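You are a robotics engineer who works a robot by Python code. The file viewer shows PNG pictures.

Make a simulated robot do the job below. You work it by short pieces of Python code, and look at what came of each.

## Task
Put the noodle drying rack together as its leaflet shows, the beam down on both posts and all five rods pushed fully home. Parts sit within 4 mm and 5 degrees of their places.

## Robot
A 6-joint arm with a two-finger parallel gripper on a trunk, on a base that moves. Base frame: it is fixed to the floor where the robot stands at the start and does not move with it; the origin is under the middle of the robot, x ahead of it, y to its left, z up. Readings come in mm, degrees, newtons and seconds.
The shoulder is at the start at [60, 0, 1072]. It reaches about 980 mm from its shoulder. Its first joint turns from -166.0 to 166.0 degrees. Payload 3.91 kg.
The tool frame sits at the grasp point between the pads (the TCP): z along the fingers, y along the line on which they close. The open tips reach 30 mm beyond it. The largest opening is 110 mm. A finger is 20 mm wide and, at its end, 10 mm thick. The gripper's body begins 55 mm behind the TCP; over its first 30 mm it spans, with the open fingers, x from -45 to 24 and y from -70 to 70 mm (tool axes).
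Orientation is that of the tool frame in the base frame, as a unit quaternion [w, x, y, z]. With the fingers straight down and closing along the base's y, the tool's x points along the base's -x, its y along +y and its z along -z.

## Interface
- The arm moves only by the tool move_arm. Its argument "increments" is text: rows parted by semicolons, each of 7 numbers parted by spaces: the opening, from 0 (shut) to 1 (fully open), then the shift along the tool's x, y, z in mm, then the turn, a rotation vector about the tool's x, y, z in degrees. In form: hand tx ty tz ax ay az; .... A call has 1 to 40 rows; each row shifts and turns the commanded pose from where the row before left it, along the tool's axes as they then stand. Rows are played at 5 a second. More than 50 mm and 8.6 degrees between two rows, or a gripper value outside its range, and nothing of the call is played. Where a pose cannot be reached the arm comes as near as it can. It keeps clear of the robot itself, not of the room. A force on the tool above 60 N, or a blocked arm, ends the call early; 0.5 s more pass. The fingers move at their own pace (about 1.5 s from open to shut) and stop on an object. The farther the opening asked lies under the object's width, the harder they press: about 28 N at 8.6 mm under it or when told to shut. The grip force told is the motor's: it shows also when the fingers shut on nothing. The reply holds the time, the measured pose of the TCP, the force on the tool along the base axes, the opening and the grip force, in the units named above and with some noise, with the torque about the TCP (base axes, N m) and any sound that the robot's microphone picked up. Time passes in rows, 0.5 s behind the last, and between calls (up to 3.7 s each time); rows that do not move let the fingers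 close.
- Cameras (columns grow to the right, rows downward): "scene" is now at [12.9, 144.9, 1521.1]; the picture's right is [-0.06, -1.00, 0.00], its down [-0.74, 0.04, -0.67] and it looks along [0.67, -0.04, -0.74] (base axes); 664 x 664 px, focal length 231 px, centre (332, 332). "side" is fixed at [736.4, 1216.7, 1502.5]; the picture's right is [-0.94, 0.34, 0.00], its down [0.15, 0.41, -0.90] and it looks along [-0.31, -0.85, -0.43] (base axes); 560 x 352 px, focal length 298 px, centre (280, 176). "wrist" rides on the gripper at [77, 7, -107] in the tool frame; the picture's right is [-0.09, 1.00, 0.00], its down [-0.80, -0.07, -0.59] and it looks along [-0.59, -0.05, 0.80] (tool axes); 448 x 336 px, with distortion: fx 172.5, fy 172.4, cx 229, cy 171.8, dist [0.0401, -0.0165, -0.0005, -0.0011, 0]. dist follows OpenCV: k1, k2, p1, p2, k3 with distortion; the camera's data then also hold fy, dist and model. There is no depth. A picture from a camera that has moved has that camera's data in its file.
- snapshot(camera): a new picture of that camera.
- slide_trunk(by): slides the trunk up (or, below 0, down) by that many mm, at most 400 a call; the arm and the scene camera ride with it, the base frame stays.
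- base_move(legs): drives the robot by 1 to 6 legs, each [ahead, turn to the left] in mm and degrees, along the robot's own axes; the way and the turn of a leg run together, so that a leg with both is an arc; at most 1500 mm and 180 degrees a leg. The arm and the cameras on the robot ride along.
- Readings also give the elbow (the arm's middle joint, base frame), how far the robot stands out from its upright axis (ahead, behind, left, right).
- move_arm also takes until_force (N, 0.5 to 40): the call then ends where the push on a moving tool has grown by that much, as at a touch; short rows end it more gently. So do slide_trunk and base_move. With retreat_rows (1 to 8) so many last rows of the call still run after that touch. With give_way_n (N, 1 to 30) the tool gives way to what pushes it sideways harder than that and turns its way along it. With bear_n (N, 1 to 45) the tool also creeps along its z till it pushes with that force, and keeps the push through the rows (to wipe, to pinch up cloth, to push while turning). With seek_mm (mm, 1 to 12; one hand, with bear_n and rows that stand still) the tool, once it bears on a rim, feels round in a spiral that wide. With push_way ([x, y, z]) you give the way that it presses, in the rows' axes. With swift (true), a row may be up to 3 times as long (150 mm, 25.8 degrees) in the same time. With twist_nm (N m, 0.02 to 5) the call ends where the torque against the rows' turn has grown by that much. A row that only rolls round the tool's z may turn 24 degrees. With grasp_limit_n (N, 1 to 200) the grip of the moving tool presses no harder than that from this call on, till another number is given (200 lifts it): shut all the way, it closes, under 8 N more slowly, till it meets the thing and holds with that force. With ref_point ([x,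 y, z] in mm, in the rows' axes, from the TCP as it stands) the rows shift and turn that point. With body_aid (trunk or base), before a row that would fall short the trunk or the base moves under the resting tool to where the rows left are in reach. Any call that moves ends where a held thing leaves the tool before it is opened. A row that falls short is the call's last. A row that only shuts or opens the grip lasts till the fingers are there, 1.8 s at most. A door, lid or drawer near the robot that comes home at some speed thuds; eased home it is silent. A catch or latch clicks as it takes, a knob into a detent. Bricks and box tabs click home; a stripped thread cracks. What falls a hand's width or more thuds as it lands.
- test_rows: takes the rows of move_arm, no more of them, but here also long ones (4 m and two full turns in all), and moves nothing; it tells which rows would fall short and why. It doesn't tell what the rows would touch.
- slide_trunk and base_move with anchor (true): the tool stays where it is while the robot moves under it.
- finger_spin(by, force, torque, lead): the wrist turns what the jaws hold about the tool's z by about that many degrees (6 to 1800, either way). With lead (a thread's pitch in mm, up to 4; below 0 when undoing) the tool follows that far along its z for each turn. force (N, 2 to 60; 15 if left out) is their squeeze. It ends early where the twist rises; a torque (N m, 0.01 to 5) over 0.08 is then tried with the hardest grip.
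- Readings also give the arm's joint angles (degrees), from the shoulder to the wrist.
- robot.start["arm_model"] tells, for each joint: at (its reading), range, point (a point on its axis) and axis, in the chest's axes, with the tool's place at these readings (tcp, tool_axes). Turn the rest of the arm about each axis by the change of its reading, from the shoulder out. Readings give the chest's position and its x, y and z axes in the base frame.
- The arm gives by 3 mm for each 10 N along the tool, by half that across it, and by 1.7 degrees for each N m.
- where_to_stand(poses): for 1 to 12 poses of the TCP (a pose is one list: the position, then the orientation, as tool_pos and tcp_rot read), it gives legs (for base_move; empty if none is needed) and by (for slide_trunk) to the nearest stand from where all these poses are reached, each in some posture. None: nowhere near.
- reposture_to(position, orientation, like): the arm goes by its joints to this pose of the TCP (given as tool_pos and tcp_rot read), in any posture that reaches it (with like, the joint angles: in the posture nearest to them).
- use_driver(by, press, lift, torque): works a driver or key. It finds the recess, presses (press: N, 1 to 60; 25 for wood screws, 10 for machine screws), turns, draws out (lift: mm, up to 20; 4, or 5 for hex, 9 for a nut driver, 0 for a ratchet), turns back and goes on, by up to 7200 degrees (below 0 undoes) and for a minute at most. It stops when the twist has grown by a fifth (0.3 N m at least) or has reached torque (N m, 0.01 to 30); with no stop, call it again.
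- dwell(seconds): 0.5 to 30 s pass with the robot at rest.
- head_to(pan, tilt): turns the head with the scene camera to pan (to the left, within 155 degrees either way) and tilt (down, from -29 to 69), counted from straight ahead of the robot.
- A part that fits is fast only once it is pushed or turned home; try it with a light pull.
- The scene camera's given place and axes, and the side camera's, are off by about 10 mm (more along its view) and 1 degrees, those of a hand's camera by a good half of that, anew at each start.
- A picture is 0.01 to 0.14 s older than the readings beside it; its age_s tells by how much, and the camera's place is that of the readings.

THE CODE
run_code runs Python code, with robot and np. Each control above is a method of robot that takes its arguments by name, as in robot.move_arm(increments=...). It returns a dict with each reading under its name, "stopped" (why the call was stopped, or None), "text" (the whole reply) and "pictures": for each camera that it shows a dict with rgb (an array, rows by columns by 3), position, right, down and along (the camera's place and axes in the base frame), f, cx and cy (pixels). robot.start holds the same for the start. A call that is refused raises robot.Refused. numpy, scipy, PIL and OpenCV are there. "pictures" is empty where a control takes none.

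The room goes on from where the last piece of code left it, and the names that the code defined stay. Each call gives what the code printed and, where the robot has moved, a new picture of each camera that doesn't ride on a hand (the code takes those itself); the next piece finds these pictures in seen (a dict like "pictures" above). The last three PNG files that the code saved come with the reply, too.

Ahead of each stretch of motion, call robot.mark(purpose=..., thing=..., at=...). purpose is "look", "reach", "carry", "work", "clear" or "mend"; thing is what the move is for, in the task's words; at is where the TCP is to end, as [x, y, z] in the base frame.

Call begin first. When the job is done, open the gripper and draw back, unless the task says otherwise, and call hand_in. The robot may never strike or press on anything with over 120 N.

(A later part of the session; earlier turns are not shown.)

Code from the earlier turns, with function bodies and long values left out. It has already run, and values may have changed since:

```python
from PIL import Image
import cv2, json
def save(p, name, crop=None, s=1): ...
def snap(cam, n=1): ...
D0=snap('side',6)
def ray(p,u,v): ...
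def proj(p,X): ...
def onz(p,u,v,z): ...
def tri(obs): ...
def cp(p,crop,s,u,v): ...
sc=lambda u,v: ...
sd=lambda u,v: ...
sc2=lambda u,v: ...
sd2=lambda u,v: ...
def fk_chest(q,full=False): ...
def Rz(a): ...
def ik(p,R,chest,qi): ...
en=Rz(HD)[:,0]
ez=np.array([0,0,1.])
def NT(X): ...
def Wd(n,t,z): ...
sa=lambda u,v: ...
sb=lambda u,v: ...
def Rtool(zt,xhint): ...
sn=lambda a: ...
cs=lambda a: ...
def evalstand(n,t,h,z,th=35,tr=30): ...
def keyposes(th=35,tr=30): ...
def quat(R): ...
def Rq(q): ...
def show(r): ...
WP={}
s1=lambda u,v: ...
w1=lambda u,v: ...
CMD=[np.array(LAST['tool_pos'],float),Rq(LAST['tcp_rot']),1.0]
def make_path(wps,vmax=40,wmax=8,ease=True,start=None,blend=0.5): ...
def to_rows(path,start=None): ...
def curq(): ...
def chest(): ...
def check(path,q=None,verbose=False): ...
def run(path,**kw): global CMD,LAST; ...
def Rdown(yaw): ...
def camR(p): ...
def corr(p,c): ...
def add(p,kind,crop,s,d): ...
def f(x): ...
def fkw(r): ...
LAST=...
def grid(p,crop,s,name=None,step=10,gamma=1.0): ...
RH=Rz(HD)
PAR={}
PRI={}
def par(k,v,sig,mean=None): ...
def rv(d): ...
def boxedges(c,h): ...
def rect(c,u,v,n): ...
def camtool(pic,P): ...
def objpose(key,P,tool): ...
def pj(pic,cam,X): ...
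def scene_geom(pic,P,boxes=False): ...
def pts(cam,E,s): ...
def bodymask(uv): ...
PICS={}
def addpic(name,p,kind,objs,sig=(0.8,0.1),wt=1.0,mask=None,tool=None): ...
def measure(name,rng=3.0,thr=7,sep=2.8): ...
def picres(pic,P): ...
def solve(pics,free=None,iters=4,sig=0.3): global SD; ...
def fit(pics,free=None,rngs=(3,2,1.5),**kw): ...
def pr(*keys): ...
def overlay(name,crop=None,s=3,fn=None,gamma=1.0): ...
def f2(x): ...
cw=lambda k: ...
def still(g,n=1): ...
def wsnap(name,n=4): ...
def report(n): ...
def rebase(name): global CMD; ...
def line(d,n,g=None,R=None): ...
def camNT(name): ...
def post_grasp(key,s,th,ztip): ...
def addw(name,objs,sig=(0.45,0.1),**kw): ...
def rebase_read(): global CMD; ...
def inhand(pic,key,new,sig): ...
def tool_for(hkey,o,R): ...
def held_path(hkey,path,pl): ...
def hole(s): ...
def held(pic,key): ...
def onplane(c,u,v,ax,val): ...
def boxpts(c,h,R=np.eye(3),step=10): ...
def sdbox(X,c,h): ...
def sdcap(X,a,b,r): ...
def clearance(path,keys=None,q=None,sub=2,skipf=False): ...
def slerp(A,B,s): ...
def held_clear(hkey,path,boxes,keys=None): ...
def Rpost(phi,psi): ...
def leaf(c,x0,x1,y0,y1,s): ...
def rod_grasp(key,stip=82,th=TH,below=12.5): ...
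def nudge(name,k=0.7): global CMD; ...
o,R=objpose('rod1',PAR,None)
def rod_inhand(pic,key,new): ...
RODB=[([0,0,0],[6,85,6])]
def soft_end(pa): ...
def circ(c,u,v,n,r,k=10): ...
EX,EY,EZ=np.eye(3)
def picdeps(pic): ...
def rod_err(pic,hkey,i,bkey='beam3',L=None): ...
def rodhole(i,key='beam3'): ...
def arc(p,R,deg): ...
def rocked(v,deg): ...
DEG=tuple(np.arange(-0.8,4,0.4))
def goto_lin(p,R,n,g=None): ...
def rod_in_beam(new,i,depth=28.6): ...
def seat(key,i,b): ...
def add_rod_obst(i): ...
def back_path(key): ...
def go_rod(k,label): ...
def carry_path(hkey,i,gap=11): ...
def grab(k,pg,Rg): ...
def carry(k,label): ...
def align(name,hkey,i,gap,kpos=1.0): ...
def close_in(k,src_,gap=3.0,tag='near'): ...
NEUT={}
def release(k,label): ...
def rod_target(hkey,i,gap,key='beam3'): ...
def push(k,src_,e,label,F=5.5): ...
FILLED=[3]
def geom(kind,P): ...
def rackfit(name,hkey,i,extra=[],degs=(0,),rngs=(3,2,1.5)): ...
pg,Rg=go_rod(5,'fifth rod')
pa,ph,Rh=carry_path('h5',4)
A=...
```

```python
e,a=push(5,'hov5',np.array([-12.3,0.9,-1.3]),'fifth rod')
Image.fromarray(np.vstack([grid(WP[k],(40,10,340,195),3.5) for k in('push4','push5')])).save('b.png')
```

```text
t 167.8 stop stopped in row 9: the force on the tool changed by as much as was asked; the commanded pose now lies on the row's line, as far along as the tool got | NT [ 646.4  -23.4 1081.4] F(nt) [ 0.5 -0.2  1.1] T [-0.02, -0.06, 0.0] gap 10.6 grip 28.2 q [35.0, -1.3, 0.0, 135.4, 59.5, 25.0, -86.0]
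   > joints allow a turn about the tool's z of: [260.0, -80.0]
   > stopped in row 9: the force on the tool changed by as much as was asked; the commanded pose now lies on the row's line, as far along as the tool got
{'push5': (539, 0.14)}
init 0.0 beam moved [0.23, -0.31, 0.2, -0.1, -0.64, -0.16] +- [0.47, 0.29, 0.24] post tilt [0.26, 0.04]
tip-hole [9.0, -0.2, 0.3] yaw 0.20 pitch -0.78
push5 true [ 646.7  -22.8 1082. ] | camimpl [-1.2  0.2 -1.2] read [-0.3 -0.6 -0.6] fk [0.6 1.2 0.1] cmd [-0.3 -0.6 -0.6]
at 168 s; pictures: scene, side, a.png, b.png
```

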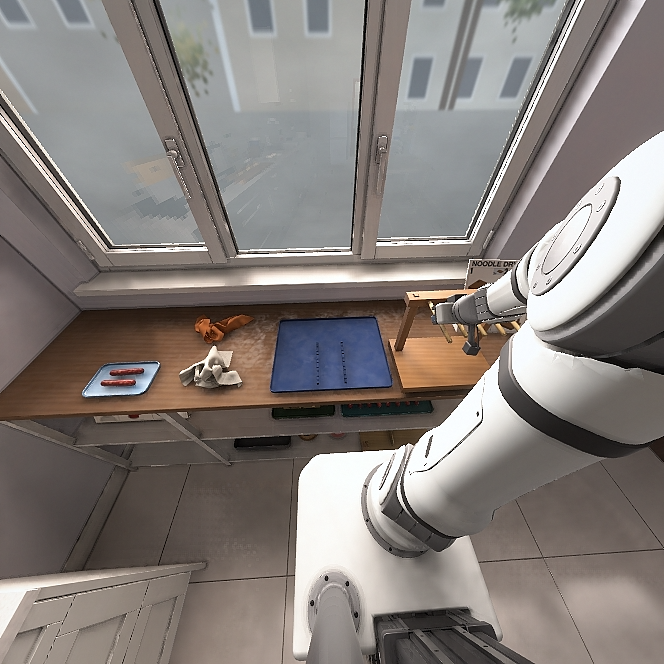

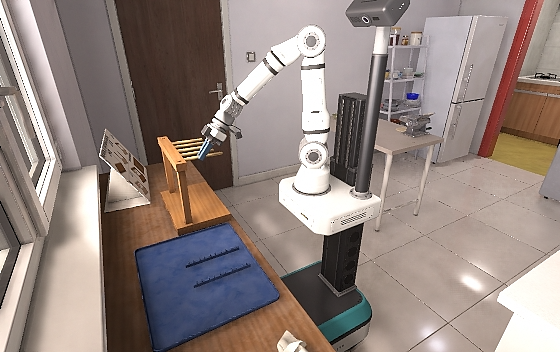

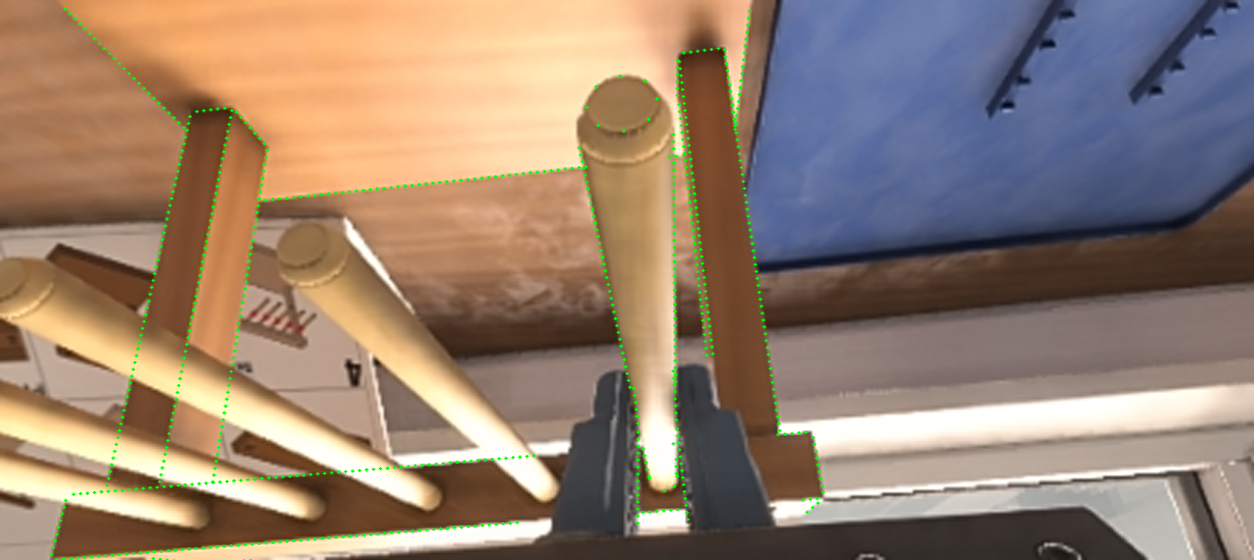

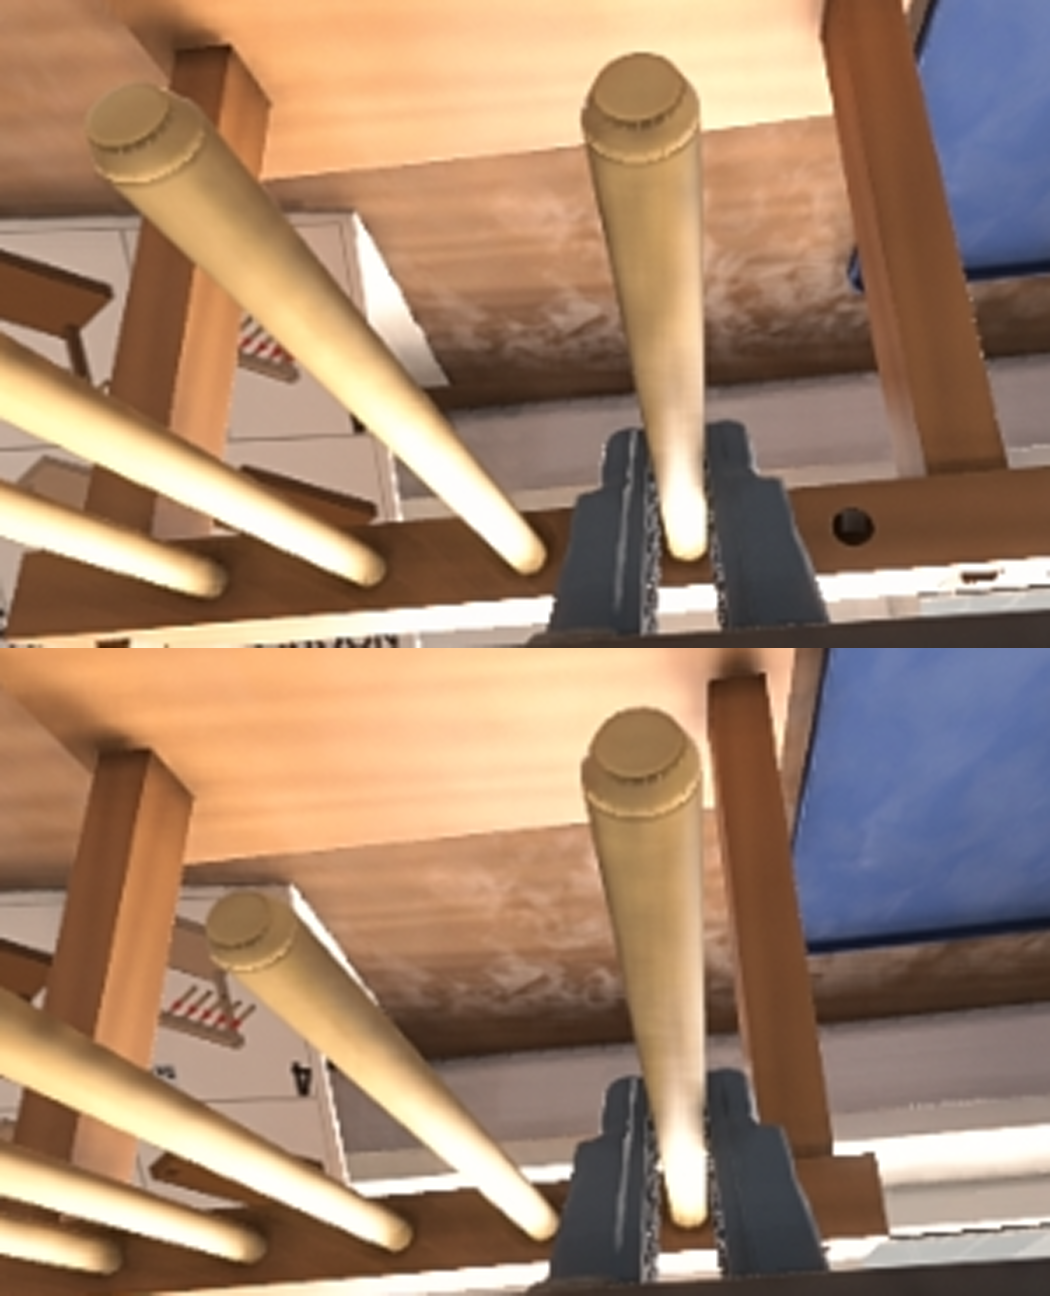

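```python
T=[]
for k,b in[('w30','beam3'),('w31','b_w31'),('w34','b_w34'),('near2','b_near2'),('push2','b_push2'),('hov3','b_hov3'),('push3','b_push3'),('push4','b_push4')]:
    col=[]
    for i in(4,3):
        u,v=proj(camNT(k),rodhole(i,b)[0])[0];u=min(int(u),436);v=int(v)
        col.append(grid(WP[k],(u-10,v-10,u+10,v+10),8,gamma=.55))
    T.append(np.vstack(col))
Image.fromarray(np.hstack(T)).save('a.png')
print(LAST['text'])
```

```text
time: 167.8
tool_pos: [640.0, 93.7, 1081.4]
tcp_rot: [0.326, -0.086, 0.941, 0.034]
ft_force: [0.5, -0.1, 1.1]
torque: [-0.01, -0.06, 0.0]
finger_gap: 10.6
grip_force: 28.2
joint angles: [35.0, -1.3, 0.0, 135.4, 59.5, 25.0, -86.0]
elbow: [247.6, 195.2, 1473.2]
joints allow a turn about the tool's z of: [260.0, -80.0]
trunk travel left (down, up): [-497.0, 113.0]
robot x, y, heading: [161.0, 191.9, 10.3]
stands out: [477.0, 260.0, 263.0, 263.0]
chest position: [166.0, 196.0, 1072.5]
chest axes: [[0.9846, 0.1748, -0.0004], [-0.1748, 0.9846, 0.0001], [0.0004, 0.0, 1.0]]
head pan, tilt: [-3.3, 47.6]
stopped in row 9: the force on the tool changed by as much as was asked; the commanded pose now lies on the row's line, as far along as the tool got
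at 168 s; pictures: a.png
```

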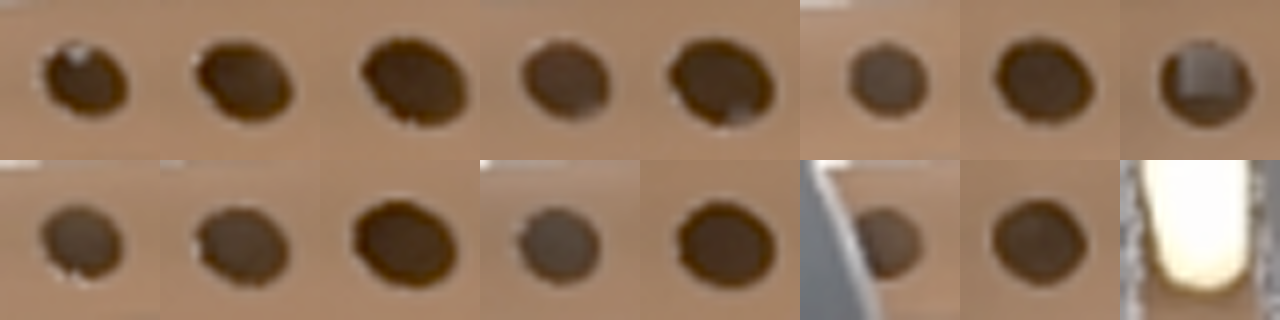

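```python
def push_on(k,src_,e,label,F=5.5):
    i=k-1;rebase(src_)
    p0=CMD[0]+Wd(0,-0.8*e[1],-0.7*(e[2]-0.4));d0=19.5-e[0];R0_=CMD[1]
    NEUT[k]=(p0+en*(28.5-e[0]),R0_)
    ds=list(np.linspace(1.2,d0-0.8,6))
    pa=[(p0+en*d,R0_,0) for d in ds];p1=p0+en*d0
    pa+=[(*arc(p1,R0_,a),0) for a in(0.15,0.45,0.75,1.05,1.35)]
    pe,Re,_=pa[-1];axx=RH@rv([0,1.4,0])@EX
    pa+=[(pe+axx*d,Re,0) for d in(1.6,3.2,4.8,6.4,8,9.2,10.2,11.2,12.2,13.2,14.2,15.2,16.2)]
    r=run(pa,until_force=F)
    n='push%d'%k;wsnap(n);e=rackfit(n,'h%d'%k,i,degs=DEG);report(n)
    overlay(n,(0,0,448,200),2.8,'a.png');return e
e,a=push_on(5,'push5',e,'fifth rod')
Image.fromarray(np.vstack([grid(WP[k],(40,10,340,195),3.5) for k in('push4','push5')])).save('b.png')
```

```text
t 172.8 stop stopped in row 23: the force on the tool changed by as much as was asked; the commanded pose now lies on the row's line, as far along as the tool got | NT [ 673.5  -23.3 1084.3] F(nt) [-4.4 -0.2  0.6] T [-0.01, 0.01, -0.02] gap 10.6 grip 28.3 q [31.9, 1.6, 0.0, 131.0, 52.7, 24.2, -76.7]
   > joints allow a turn about the tool's z of: [250.0, -90.0]
   > stopped in row 23: the force on the tool changed by as much as was asked; the commanded pose now lies on the row's line, as far along as the tool got
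{'push5': (551, 0.15)}
init 1.6000000000000003 beam moved [7.82, -0.38, 0.27, 0.04, 1.28, -0.32] +- [0.67, 0.31, 0.26] post tilt [1.95, 1.08]
tip-hole [28.01, 0.49, 0.32] yaw 0.23 pitch -0.30
push5 true [ 673.5  -22.  1084.7] | camimpl [-0.9  0.  -0.8] read [-0.1 -1.2 -0.4] fk [0.6 1.  0.4] cmd [-0.1 -1.2 -0.4]
at 173 s; pictures: scene, side, a.png, b.png
```

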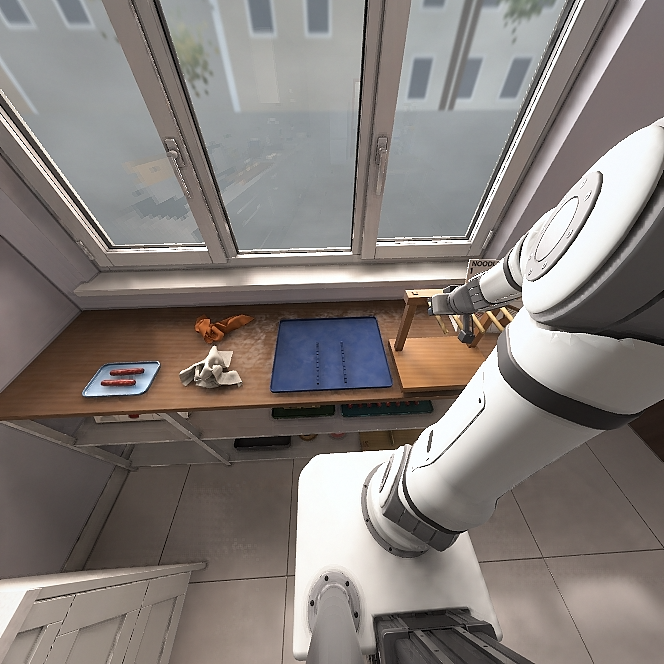

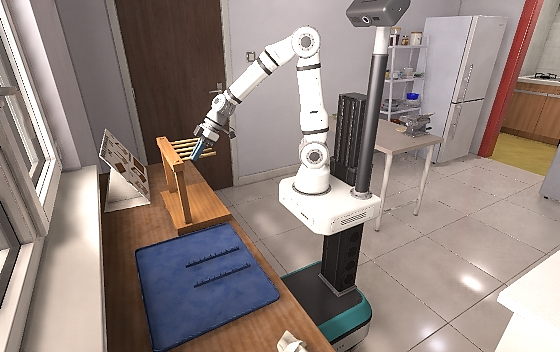

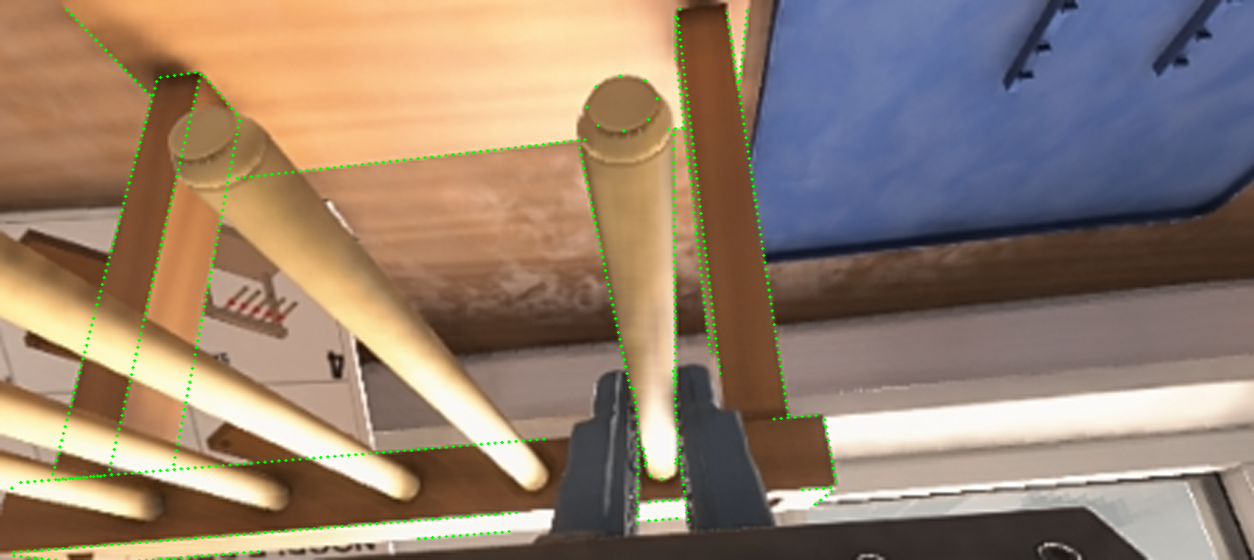

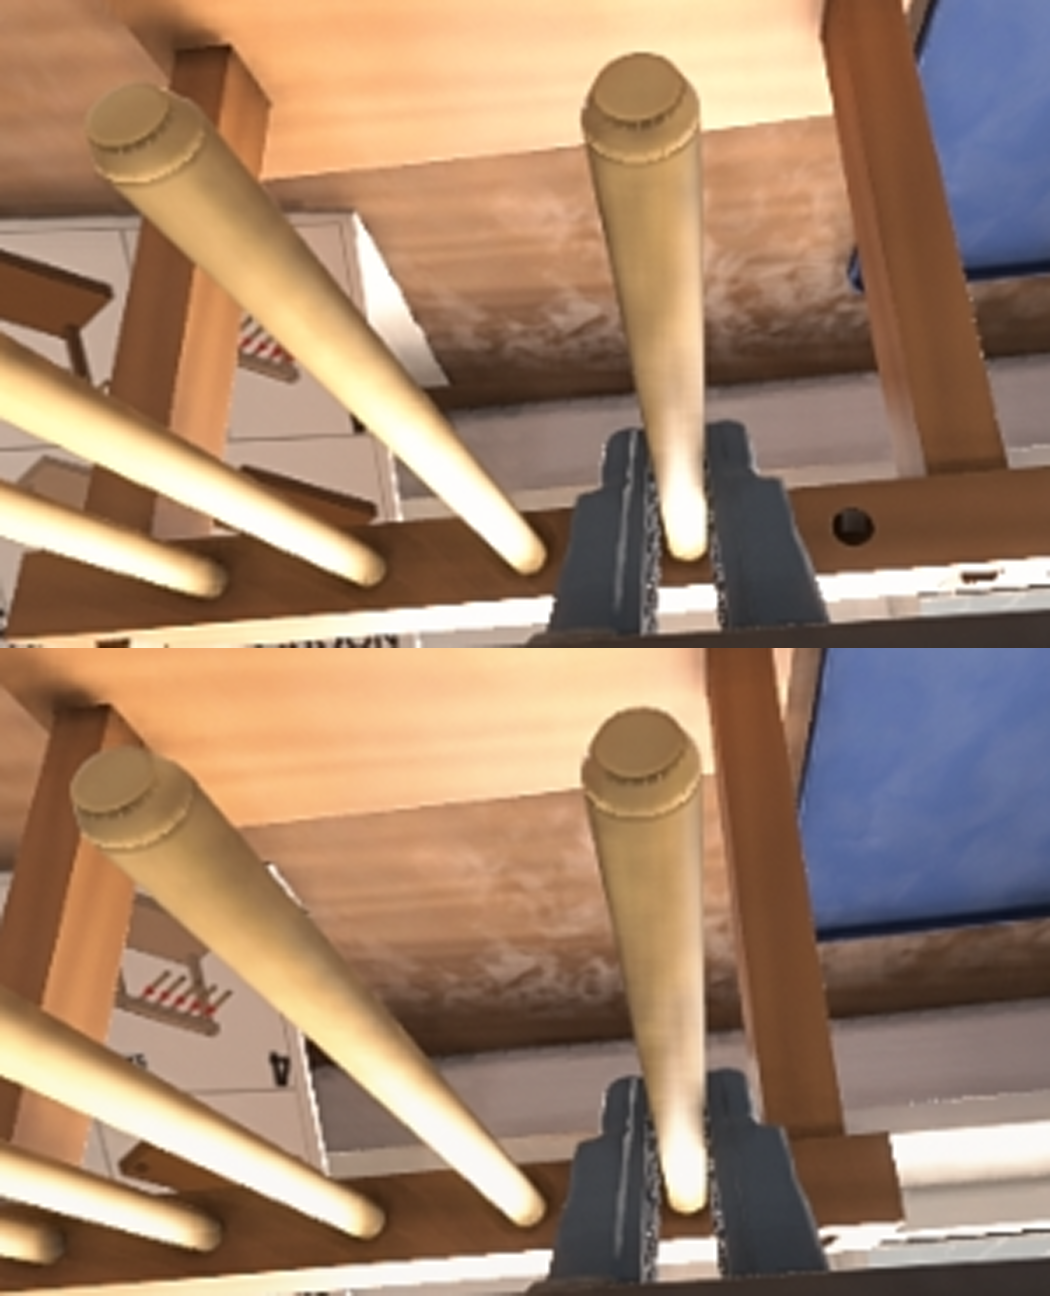

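```python
FILLED[0]=5
release(5,'fifth rod')
R0_=CMD[1];Rf=Rtool(sn(25)*en-cs(25)*ez,-en);pf=Wd(575,-112,1215)
lead=[(CMD[0]+Wd(-3,0,15),R0_,0.22),(CMD[0]+Wd(-8,0,38),R0_,0.22)]
pa=lead+soft_end(make_path([(CMD[0]+Wd(-18,0,70),R0_,0.3),(pf,Rf,1.0)],vmax=36,start=lead[-1]))+[(pf,Rf,1.0)]
check(pa);clearance(pa);tr=robot.test_rows(increments=to_rows(pa))['text'];print(tr);assert tr.startswith('every row')
robot.mark(purpose='clear',thing='noodle drying rack',at=pf.tolist())
run(pa)
w=wsnap('end',6);save(w,'a.png',None,2.8)
```

```text
t 173.9 stop None | NT [ 666.6  -22.3 1080.4] F(nt) [-0.5 -0.7  0.9] T [-0.0, -0.01, 0.0] gap 10.6 grip 27.6 q [32.9, 0.9, 0.0, 133.0, 58.8, 23.6, -83.7]
   > joints allow a turn about the tool's z of: [250.0, -90.0]
   meas-cmd [ 1.4  0.3 -1.7] [-0.37, -0.31, -0.15]
t 174.7 stop None | NT [ 666.5  -22.3 1080.2] F(nt) [-0.8  0.2 -0.2] T [-0.0, -0.01, -0.03] gap 24.0 grip 0.1 q [32.9, 0.9, 0.0, 133.0, 58.9, 23.6, -83.9]
   > mean force: [0.28, 0.0, 0.22]
   > joints allow a turn about the tool's z of: [250.0, -90.0]
   meas-cmd [ 1.3  0.3 -1.9] [-0.37, -0.31, -0.15]
{'rel5': (746, 0.19)}
init 0 beam moved [0.48, -0.07, 0.03, -0.04, -0.6, -0.18] +- [0.73, 0.32, 0.25] post tilt [0.23, 0.25]
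rel5 true [ 666.6  -22.3 1081.7] | camimpl [-0.2 -0.4 -2.1] read [-0.1  0.  -1.5] fk [0.5 0.9 0.2] cmd [-1.4 -0.3  0.4]
i3 stands out 140.7 end off [-3.  -2.3] yaw 0.71 pitch 0.12
i4 stands out 138.3 end off [-1.7 -2.3] yaw 0.67 pitch 0.14
rows 11 ikerr 0.0 max step [3.5 2.7 3.6 6.1 6.  6.5] min [ 32.9  -7.8 113.5  22.4  23.6 -83.9] max [ 49.7   0.9 133.   58.9  58.1 -59.5] end [ 49.7  -6.3 113.5  22.4  58.1 -59.5]
clear {('postL', 'fing'): (44, 0.5), ('beam', 'fing'): (38, 0.5), ('rod3', 'fing'): (20, 1.0), ('rod3', 'body'): (43, 0.5), ('rod4', 'fing'): (6, 1.0), ('rod4', 'body'): (43, 0.5)}
every row is in reach
t 177.1 stop None | NT [ 575.1 -112.6 1215.4] F(nt) [-0.3  0.1 -0.3] T [-0.02, 0.01, -0.03] gap 109.6 grip 0.0 q [49.8, -6.4, 0.0, 113.7, 23.1, 58.0, -60.1]
   > joints allow a turn about the tool's z of: [230.0, -110.0]
   meas-cmd [ 0.1 -0.6  0.4] [0.09, -0.54, 0.09]
at 177 s; pictures: scene, side, b.png, a.png
```

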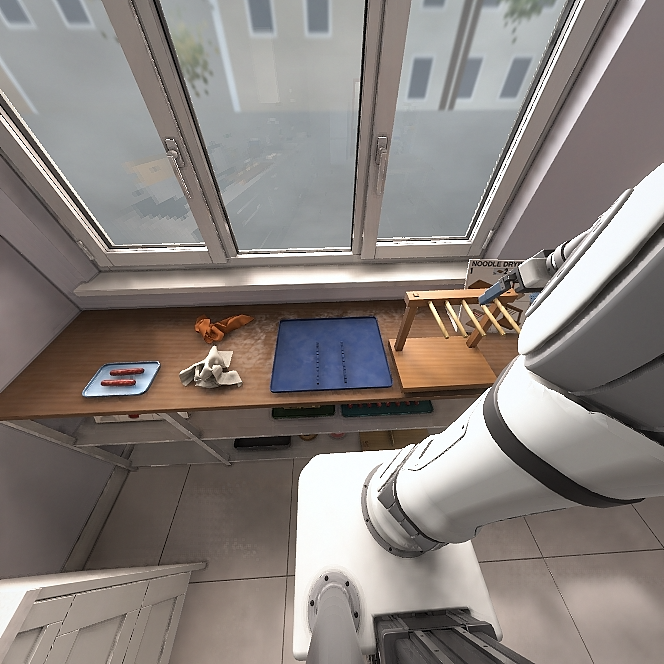

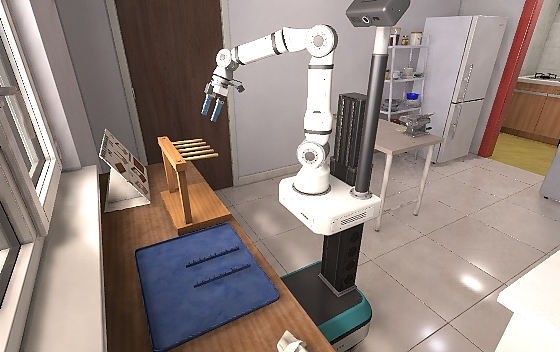

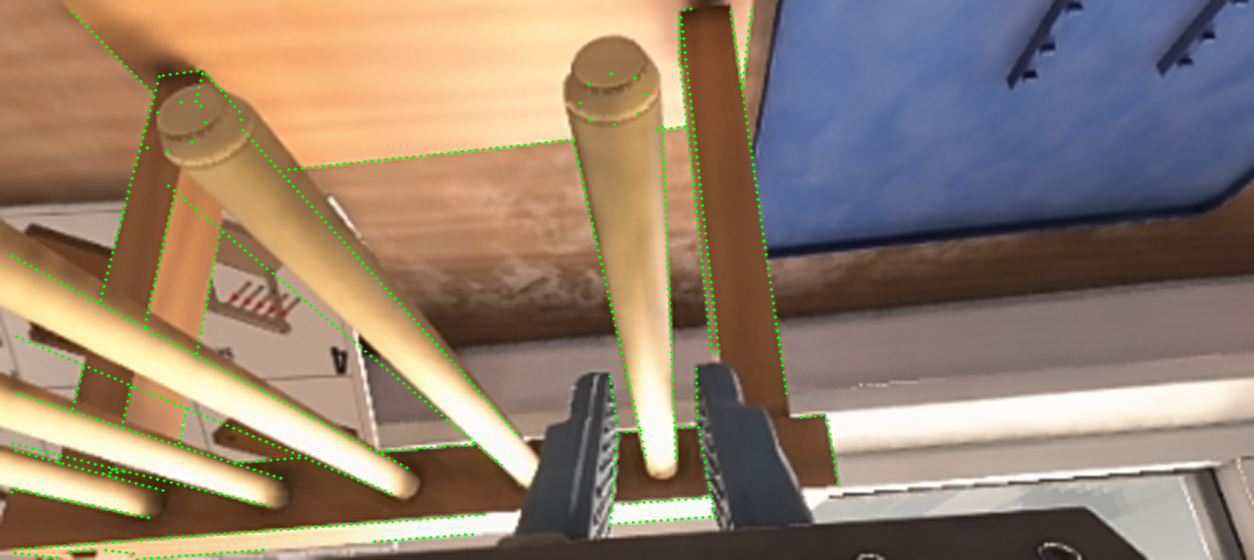

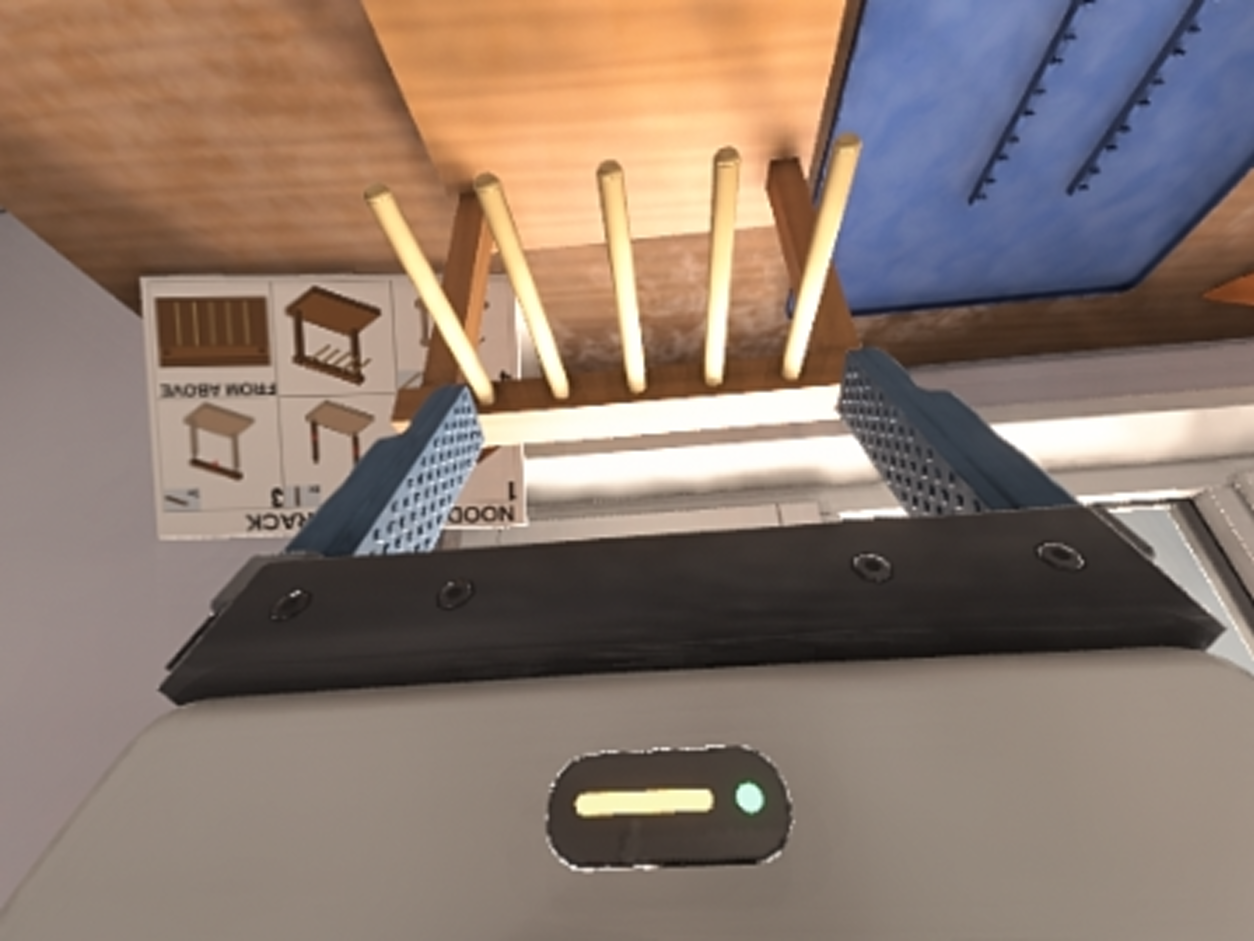

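```python
SE=snap('scene',6);DE=snap('side',6)
for j in range(5):
    rod_in_beam('f%d'%j,j);PRI['f%d'%j][1][:]=[4,2,3,.2,2,1.5]
FR=[('rodc','f%d'%j) for j in range(5)]
rackfit('end',None,0,extra=FR,degs=(-2,-1.6,-1.2,-.8,-.4,0,.4,.8),rngs=(3.5,3,2,1.5));report('end')
OB=PICS['end']['objs']
addpic('DE',DE,'d',OB,sig=(.01,.001),wt=0.6)
fit(['end','DE'],free=['end','b_end','pL_end','pR_end']+[k for _,k in FR],rngs=(2,1.5))
pr('b_end','pL_end','pR_end','board')
for j in range(5): seat('f%d'%j,j,'b_end')
o,R=objpose('b_end',PAR,None);ob,Rb_=objpose('board',PAR,None);print('beam rel. board',Rb_.T@(o-ob),'(nominal 60, 0, 263)')
overlay('end',(110,30,340,175),5.4,'a.png');overlay('DE',(145,120,245,240),8,'b.png');save(DE,'c.png',(145,120,245,240),8)
```

```text
{'end': (662, 0.18)}
init 0 beam moved [-0.61, -0.04, 0.08, -0.02, -0.4, -0.09] +- [0.67, 0.43, 0.43] post tilt [0.32, 0.24]
end true [ 575.2 -112.1 1215.2] | camimpl [-2.7 -0.2 -0.9] read [-0.1 -0.5  0.2] fk [0.5 0.9 0.3] cmd [-0.2  0.1 -0.2]
Traceback (most recent call last):
  File "code86", line 9, in <module>
    fit(['end','DE'],free=['end','b_end','pL_end','pR_end']+[k for _,k in FR],rngs=(2,1.5))
    ~~~^^^^^^^^^^^^^^^^^^^^^^^^^^^^^^^^^^^^^^^^^^^^^^^^^^^^^^^^^^^^^^^^^^^^^^^^^^^^^^^^^^^^
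KeyError: 'gap'
at 177 s; pictures: none, as the robot has not moved
```

```python
addpic('DE',DE,'d',[o for o in OB if o[0]!='fing'],sig=(.01,.001),wt=0.6)
fit(['end','DE'],free=['end','b_end','pL_end','pR_end']+[k for _,k in FR],rngs=(2,1.5))
pr('b_end','pL_end','pR_end','board')
for j in range(5): seat('f%d'%j,j,'b_end')
o,R=objpose('b_end',PAR,None);ob,Rb_=objpose('board',PAR,None);print('beam rel. board',Rb_.T@(o-ob),'(nominal 60, 0, 263)')
overlay('end',(110,30,340,175),5.4,'a.png');overlay('DE',(145,120,245,240),8,'b.png');save(DE,'c.png',(145,120,245,240),8)
```

```text
{'end': (665, 0.19), 'DE': (142, 0.15)}
b_end    [748.92, -125.92, 1080.53, 0.03, -0.64, -0.09] +- [0.41, 0.41, 0.31, 0.08, 0.33, 0.14]
pL_end   [749.68, 18.5, 790.64, 0.03, 0.01, 0.78] +- [0.54, 0.43, 0.5, 0.23, 0.33, 0.81]
pR_end   [748.91, -271.99, 791.14, -0.11, 0.1, -0.11] +- [0.53, 0.46, 0.5, 0.34, 0.53, 0.74]
board    [689.27, -126.67, 816.07, 0.03, 0.02, -0.11] +- 
f0 stands out 140.3 end off [ 1.5 -0.9] yaw -0.75 pitch -0.17
f1 stands out 142.3 end off [0.2 1.9] yaw -0.68 pitch -2.14
f2 stands out 142.9 end off [1.  3.1] yaw -0.34 pitch -2.95
f3 stands out 141.7 end off [-1.3  1.1] yaw 0.99 pitch -2.39
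f4 stands out 143.1 end off [-5.2  3.8] yaw 2.02 pitch -1.26
beam rel. board [ 59.6   1.  264.5] (nominal 60, 0, 263)
at 177 s; pictures: a.png, b.png, c.png
```

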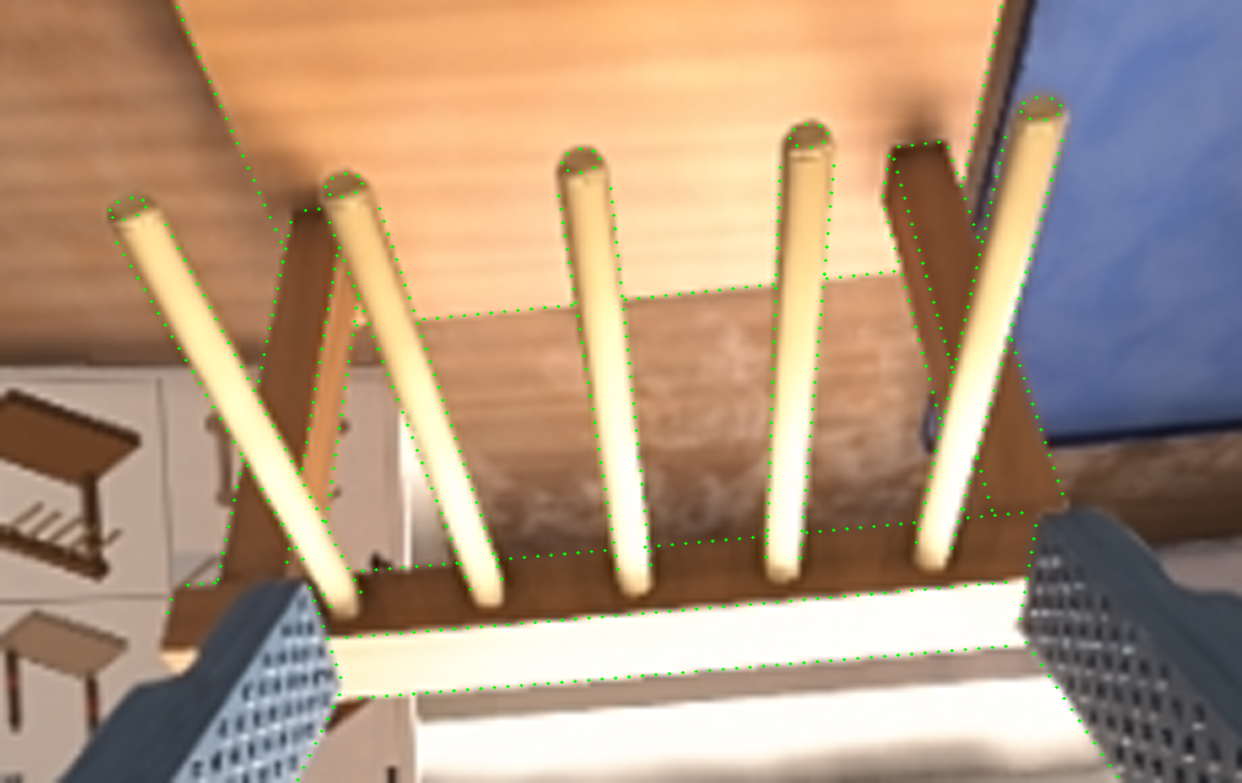

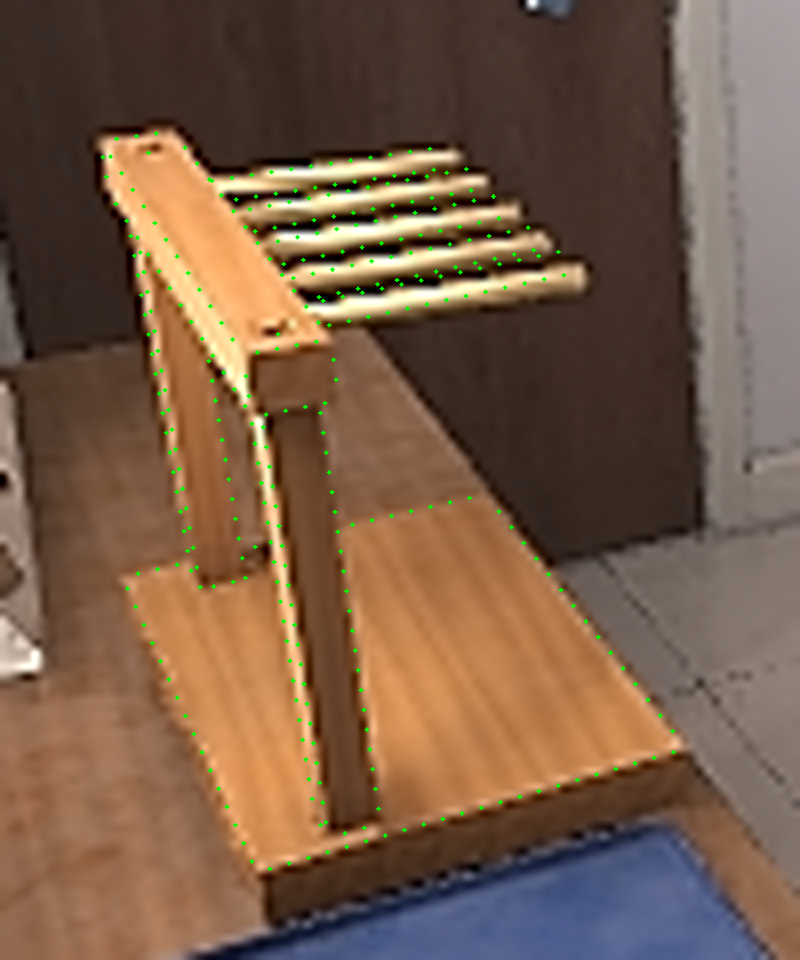

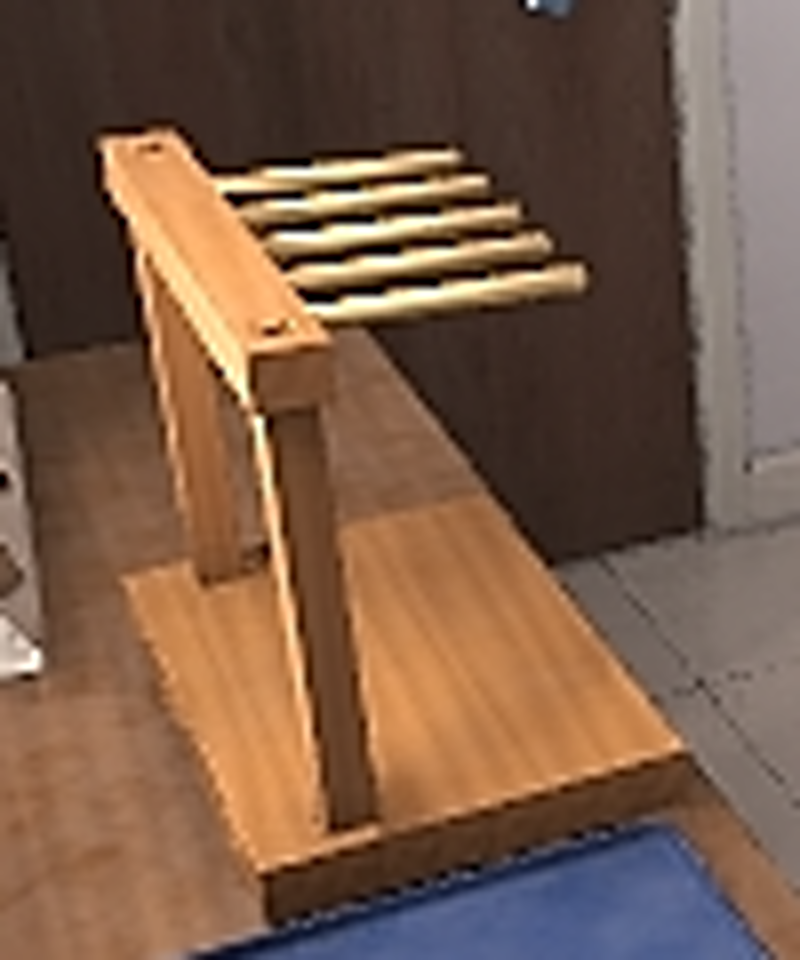

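```python
ce=camNT('end')
EE=[(130,207),(344,184),(581,160),(809,135),(1042,107)]
CU=[('w38',150+289/4,10+78/4),('rel2',606/2.8,99/2.8),('rel3',617/2.8,82/2.8),('rel4',614/2.8,70/2.8),('rel5',609/2.8,63/2.8)]
cd=camNT('DE');SD_=[(464,157),(490,184),(521,213),(552,243),(587,277)]
for j in range(5):
    a=(ce,110+EE[j][0]/5.4,30+EE[j][1]/5.4);n,u,v=CU[j];h,Rb_=rodhole(j,'b_end');h2,_=rodhole(j,'b_'+n)
    X,err=tri([a,(camNT(n),u,v)]);Y,err2=tri([a,(cd,145+SD_[j][0]/8,120+SD_[j][1]/8)])
    Z=onz(*a,h[2]-2)
    print(j,'close+end',X-h,err,'| side+end',Y-h,err2,'| at 2 mm droop',Z-h,'| beam at release vs now',h2-h)
A=np.hstack([grid(WP[k],(190,0,255,60),6) for k in('rel3','rel4','rel5')]);Image.fromarray(A).save('a.png')
```

```text
0 close+end [-138.3    0.5   -5.4] [0.6, 0.6] | side+end [-141.4    2.9   -2.7] [1.0, 1.0] | at 2 mm droop [-140.8    2.7   -2. ] | beam at release vs now [ 1.1 -0.3 -0.2]
1 close+end [-144.     1.3    3.7] [0.5, 0.5] | side+end [-140.9   -0.4   -4.1] [0.8, 0.8] | at 2 mm droop [-141.3   -0.2   -2. ] | beam at release vs now [ 1.3 -0.1  0.1]
2 close+end [-143.5    0.8    2.6] [0.6, 0.6] | side+end [-140.8    1.3   -4. ] [0.7, 0.7] | at 2 mm droop [-141.1    1.1   -2. ] | beam at release vs now [ 1.2 -0.2 -0.1]
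3 close+end [-139.6   -0.2   -3.4] [0.7, 0.7] | side+end [-140.4   -0.2   -4.4] [0.7, 0.7] | at 2 mm droop [-141.    -0.8   -2. ] | beam at release vs now [ 1.6 -0.3 -0.3]
4 close+end [-138.6   -1.3   -6.9] [0.1, 0.1] | side+end [-140.4   -1.4   -5.6] [1.3, 1.3] | at 2 mm droop [-141.1   -3.2   -2. ] | beam at release vs now [ 2.  -0.1 -0.5]
at 177 s; pictures: a.png
```

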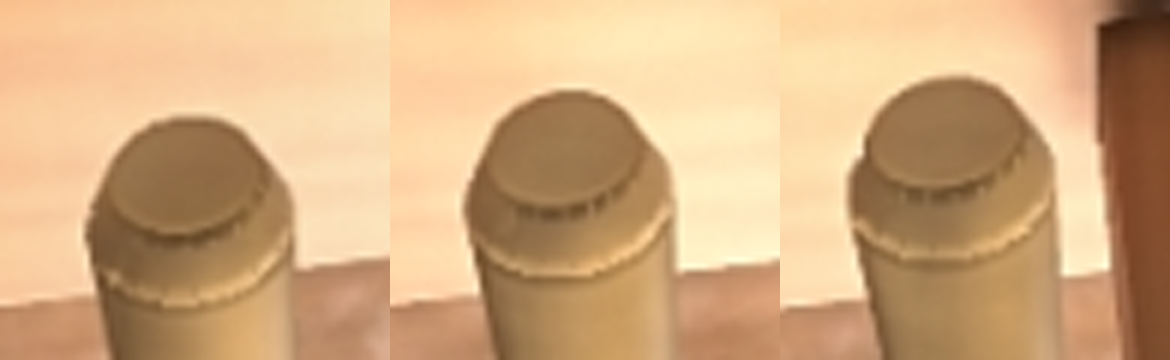

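```python
r=robot.dwell(seconds=4);LAST=r;show(r)
w=wsnap('end2',6);DE2=snap('side',6);SE2=snap('scene',6)
def shift(a,b,box):
    g=[cv2.cvtColor(x['rgb'],cv2.COLOR_RGB2GRAY).astype(np.float32)[box[1]:box[3],box[0]:box[2]] for x in(a,b)]
    M=np.eye(2,3,dtype=np.float32);cv2.findTransformECC(g[0],g[1],M,cv2.MOTION_TRANSLATION);return np.round(M[:,2].astype(float),2).tolist()
print('wrist px: rod ends',shift(WP['end'],w,(200,45,275,75)),'beam',shift(WP['end'],w,(175,125,295,160)),'tray',shift(WP['end'],w,(330,0,440,100)))
print('side px: rack',shift(DE,DE2,(155,135,222,175)))
print('since start, side px: tray',shift(D0,DE2,(235,270,285,320)),'leaflet',shift(D0,DE2,(98,130,150,215)),'board corner',shift(D0,DE2,(218,205,236,225)))
rackfit('end2',None,0,extra=FR,degs=(-.8,-.4,0,.4),rngs=(2,1.5))
PRI['b_end2'][1][:]=[3,2,2,.3,3,.5];fit(['end2'],free=['end2','b_end2','pL_end2','pR_end2'],rngs=(2,1.5));pr('b_end2','pL_end2','pR_end2')
```

```text
t 181.1 stop None | NT [ 575.3 -112.5 1215.3] F(nt) [0.1 0.6 0.1] T [0.05, -0.02, 0.02] gap 109.6 grip 0.0 q [49.8, -6.4, 0.0, 113.7, 23.0, 57.9, -60.0]
   > mean force: [-0.11, -0.08, 0.0]
wrist px: rod ends [0.03, -0.1] beam [0.05, 0.01] tray [0.27, -0.03]
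side px: rack [-0.0, 0.0]
since start, side px: tray [-0.23, 0.91] leaflet [-0.01, -0.01] board corner [0.2, 0.03]
{'end2': (659, 0.18)}
init 0 beam moved [-0.68, -0.08, 0.14, -0.02, -0.37, -0.11] +- [0.67, 0.43, 0.43] post tilt [0.28, 0.15]
{'end2': (659, 0.17)}
b_end2   [749.79, -126.68, 1080.13, 0.01, -1.68, -0.09] +- [1.51, 1.19, 1.13, 0.23, 0.62, 0.32]
pL_end2  [749.75, 18.52, 790.64, -0.13, 0.32, 0.76] +- [0.57, 0.43, 0.5, 0.38, 0.71, 0.83]
pR_end2  [749.01, -271.94, 791.14, -0.02, 0.15, -0.06] +- [0.56, 0.46, 0.5, 0.4, 0.62, 0.75]
at 181 s; pictures: scene, side
```

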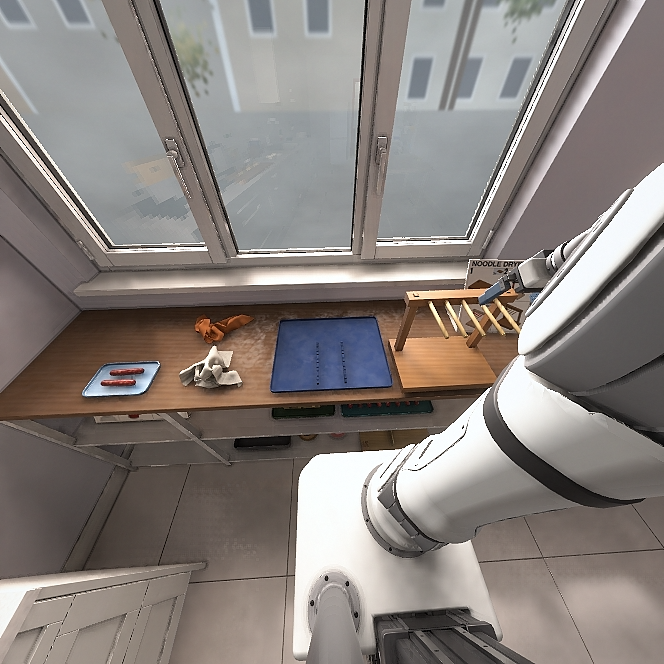

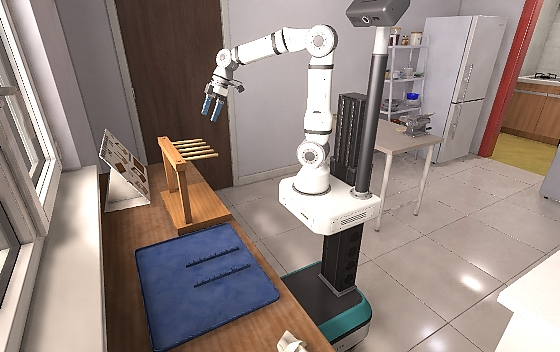

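Request:
hand_in()

```text
Handed in.
```

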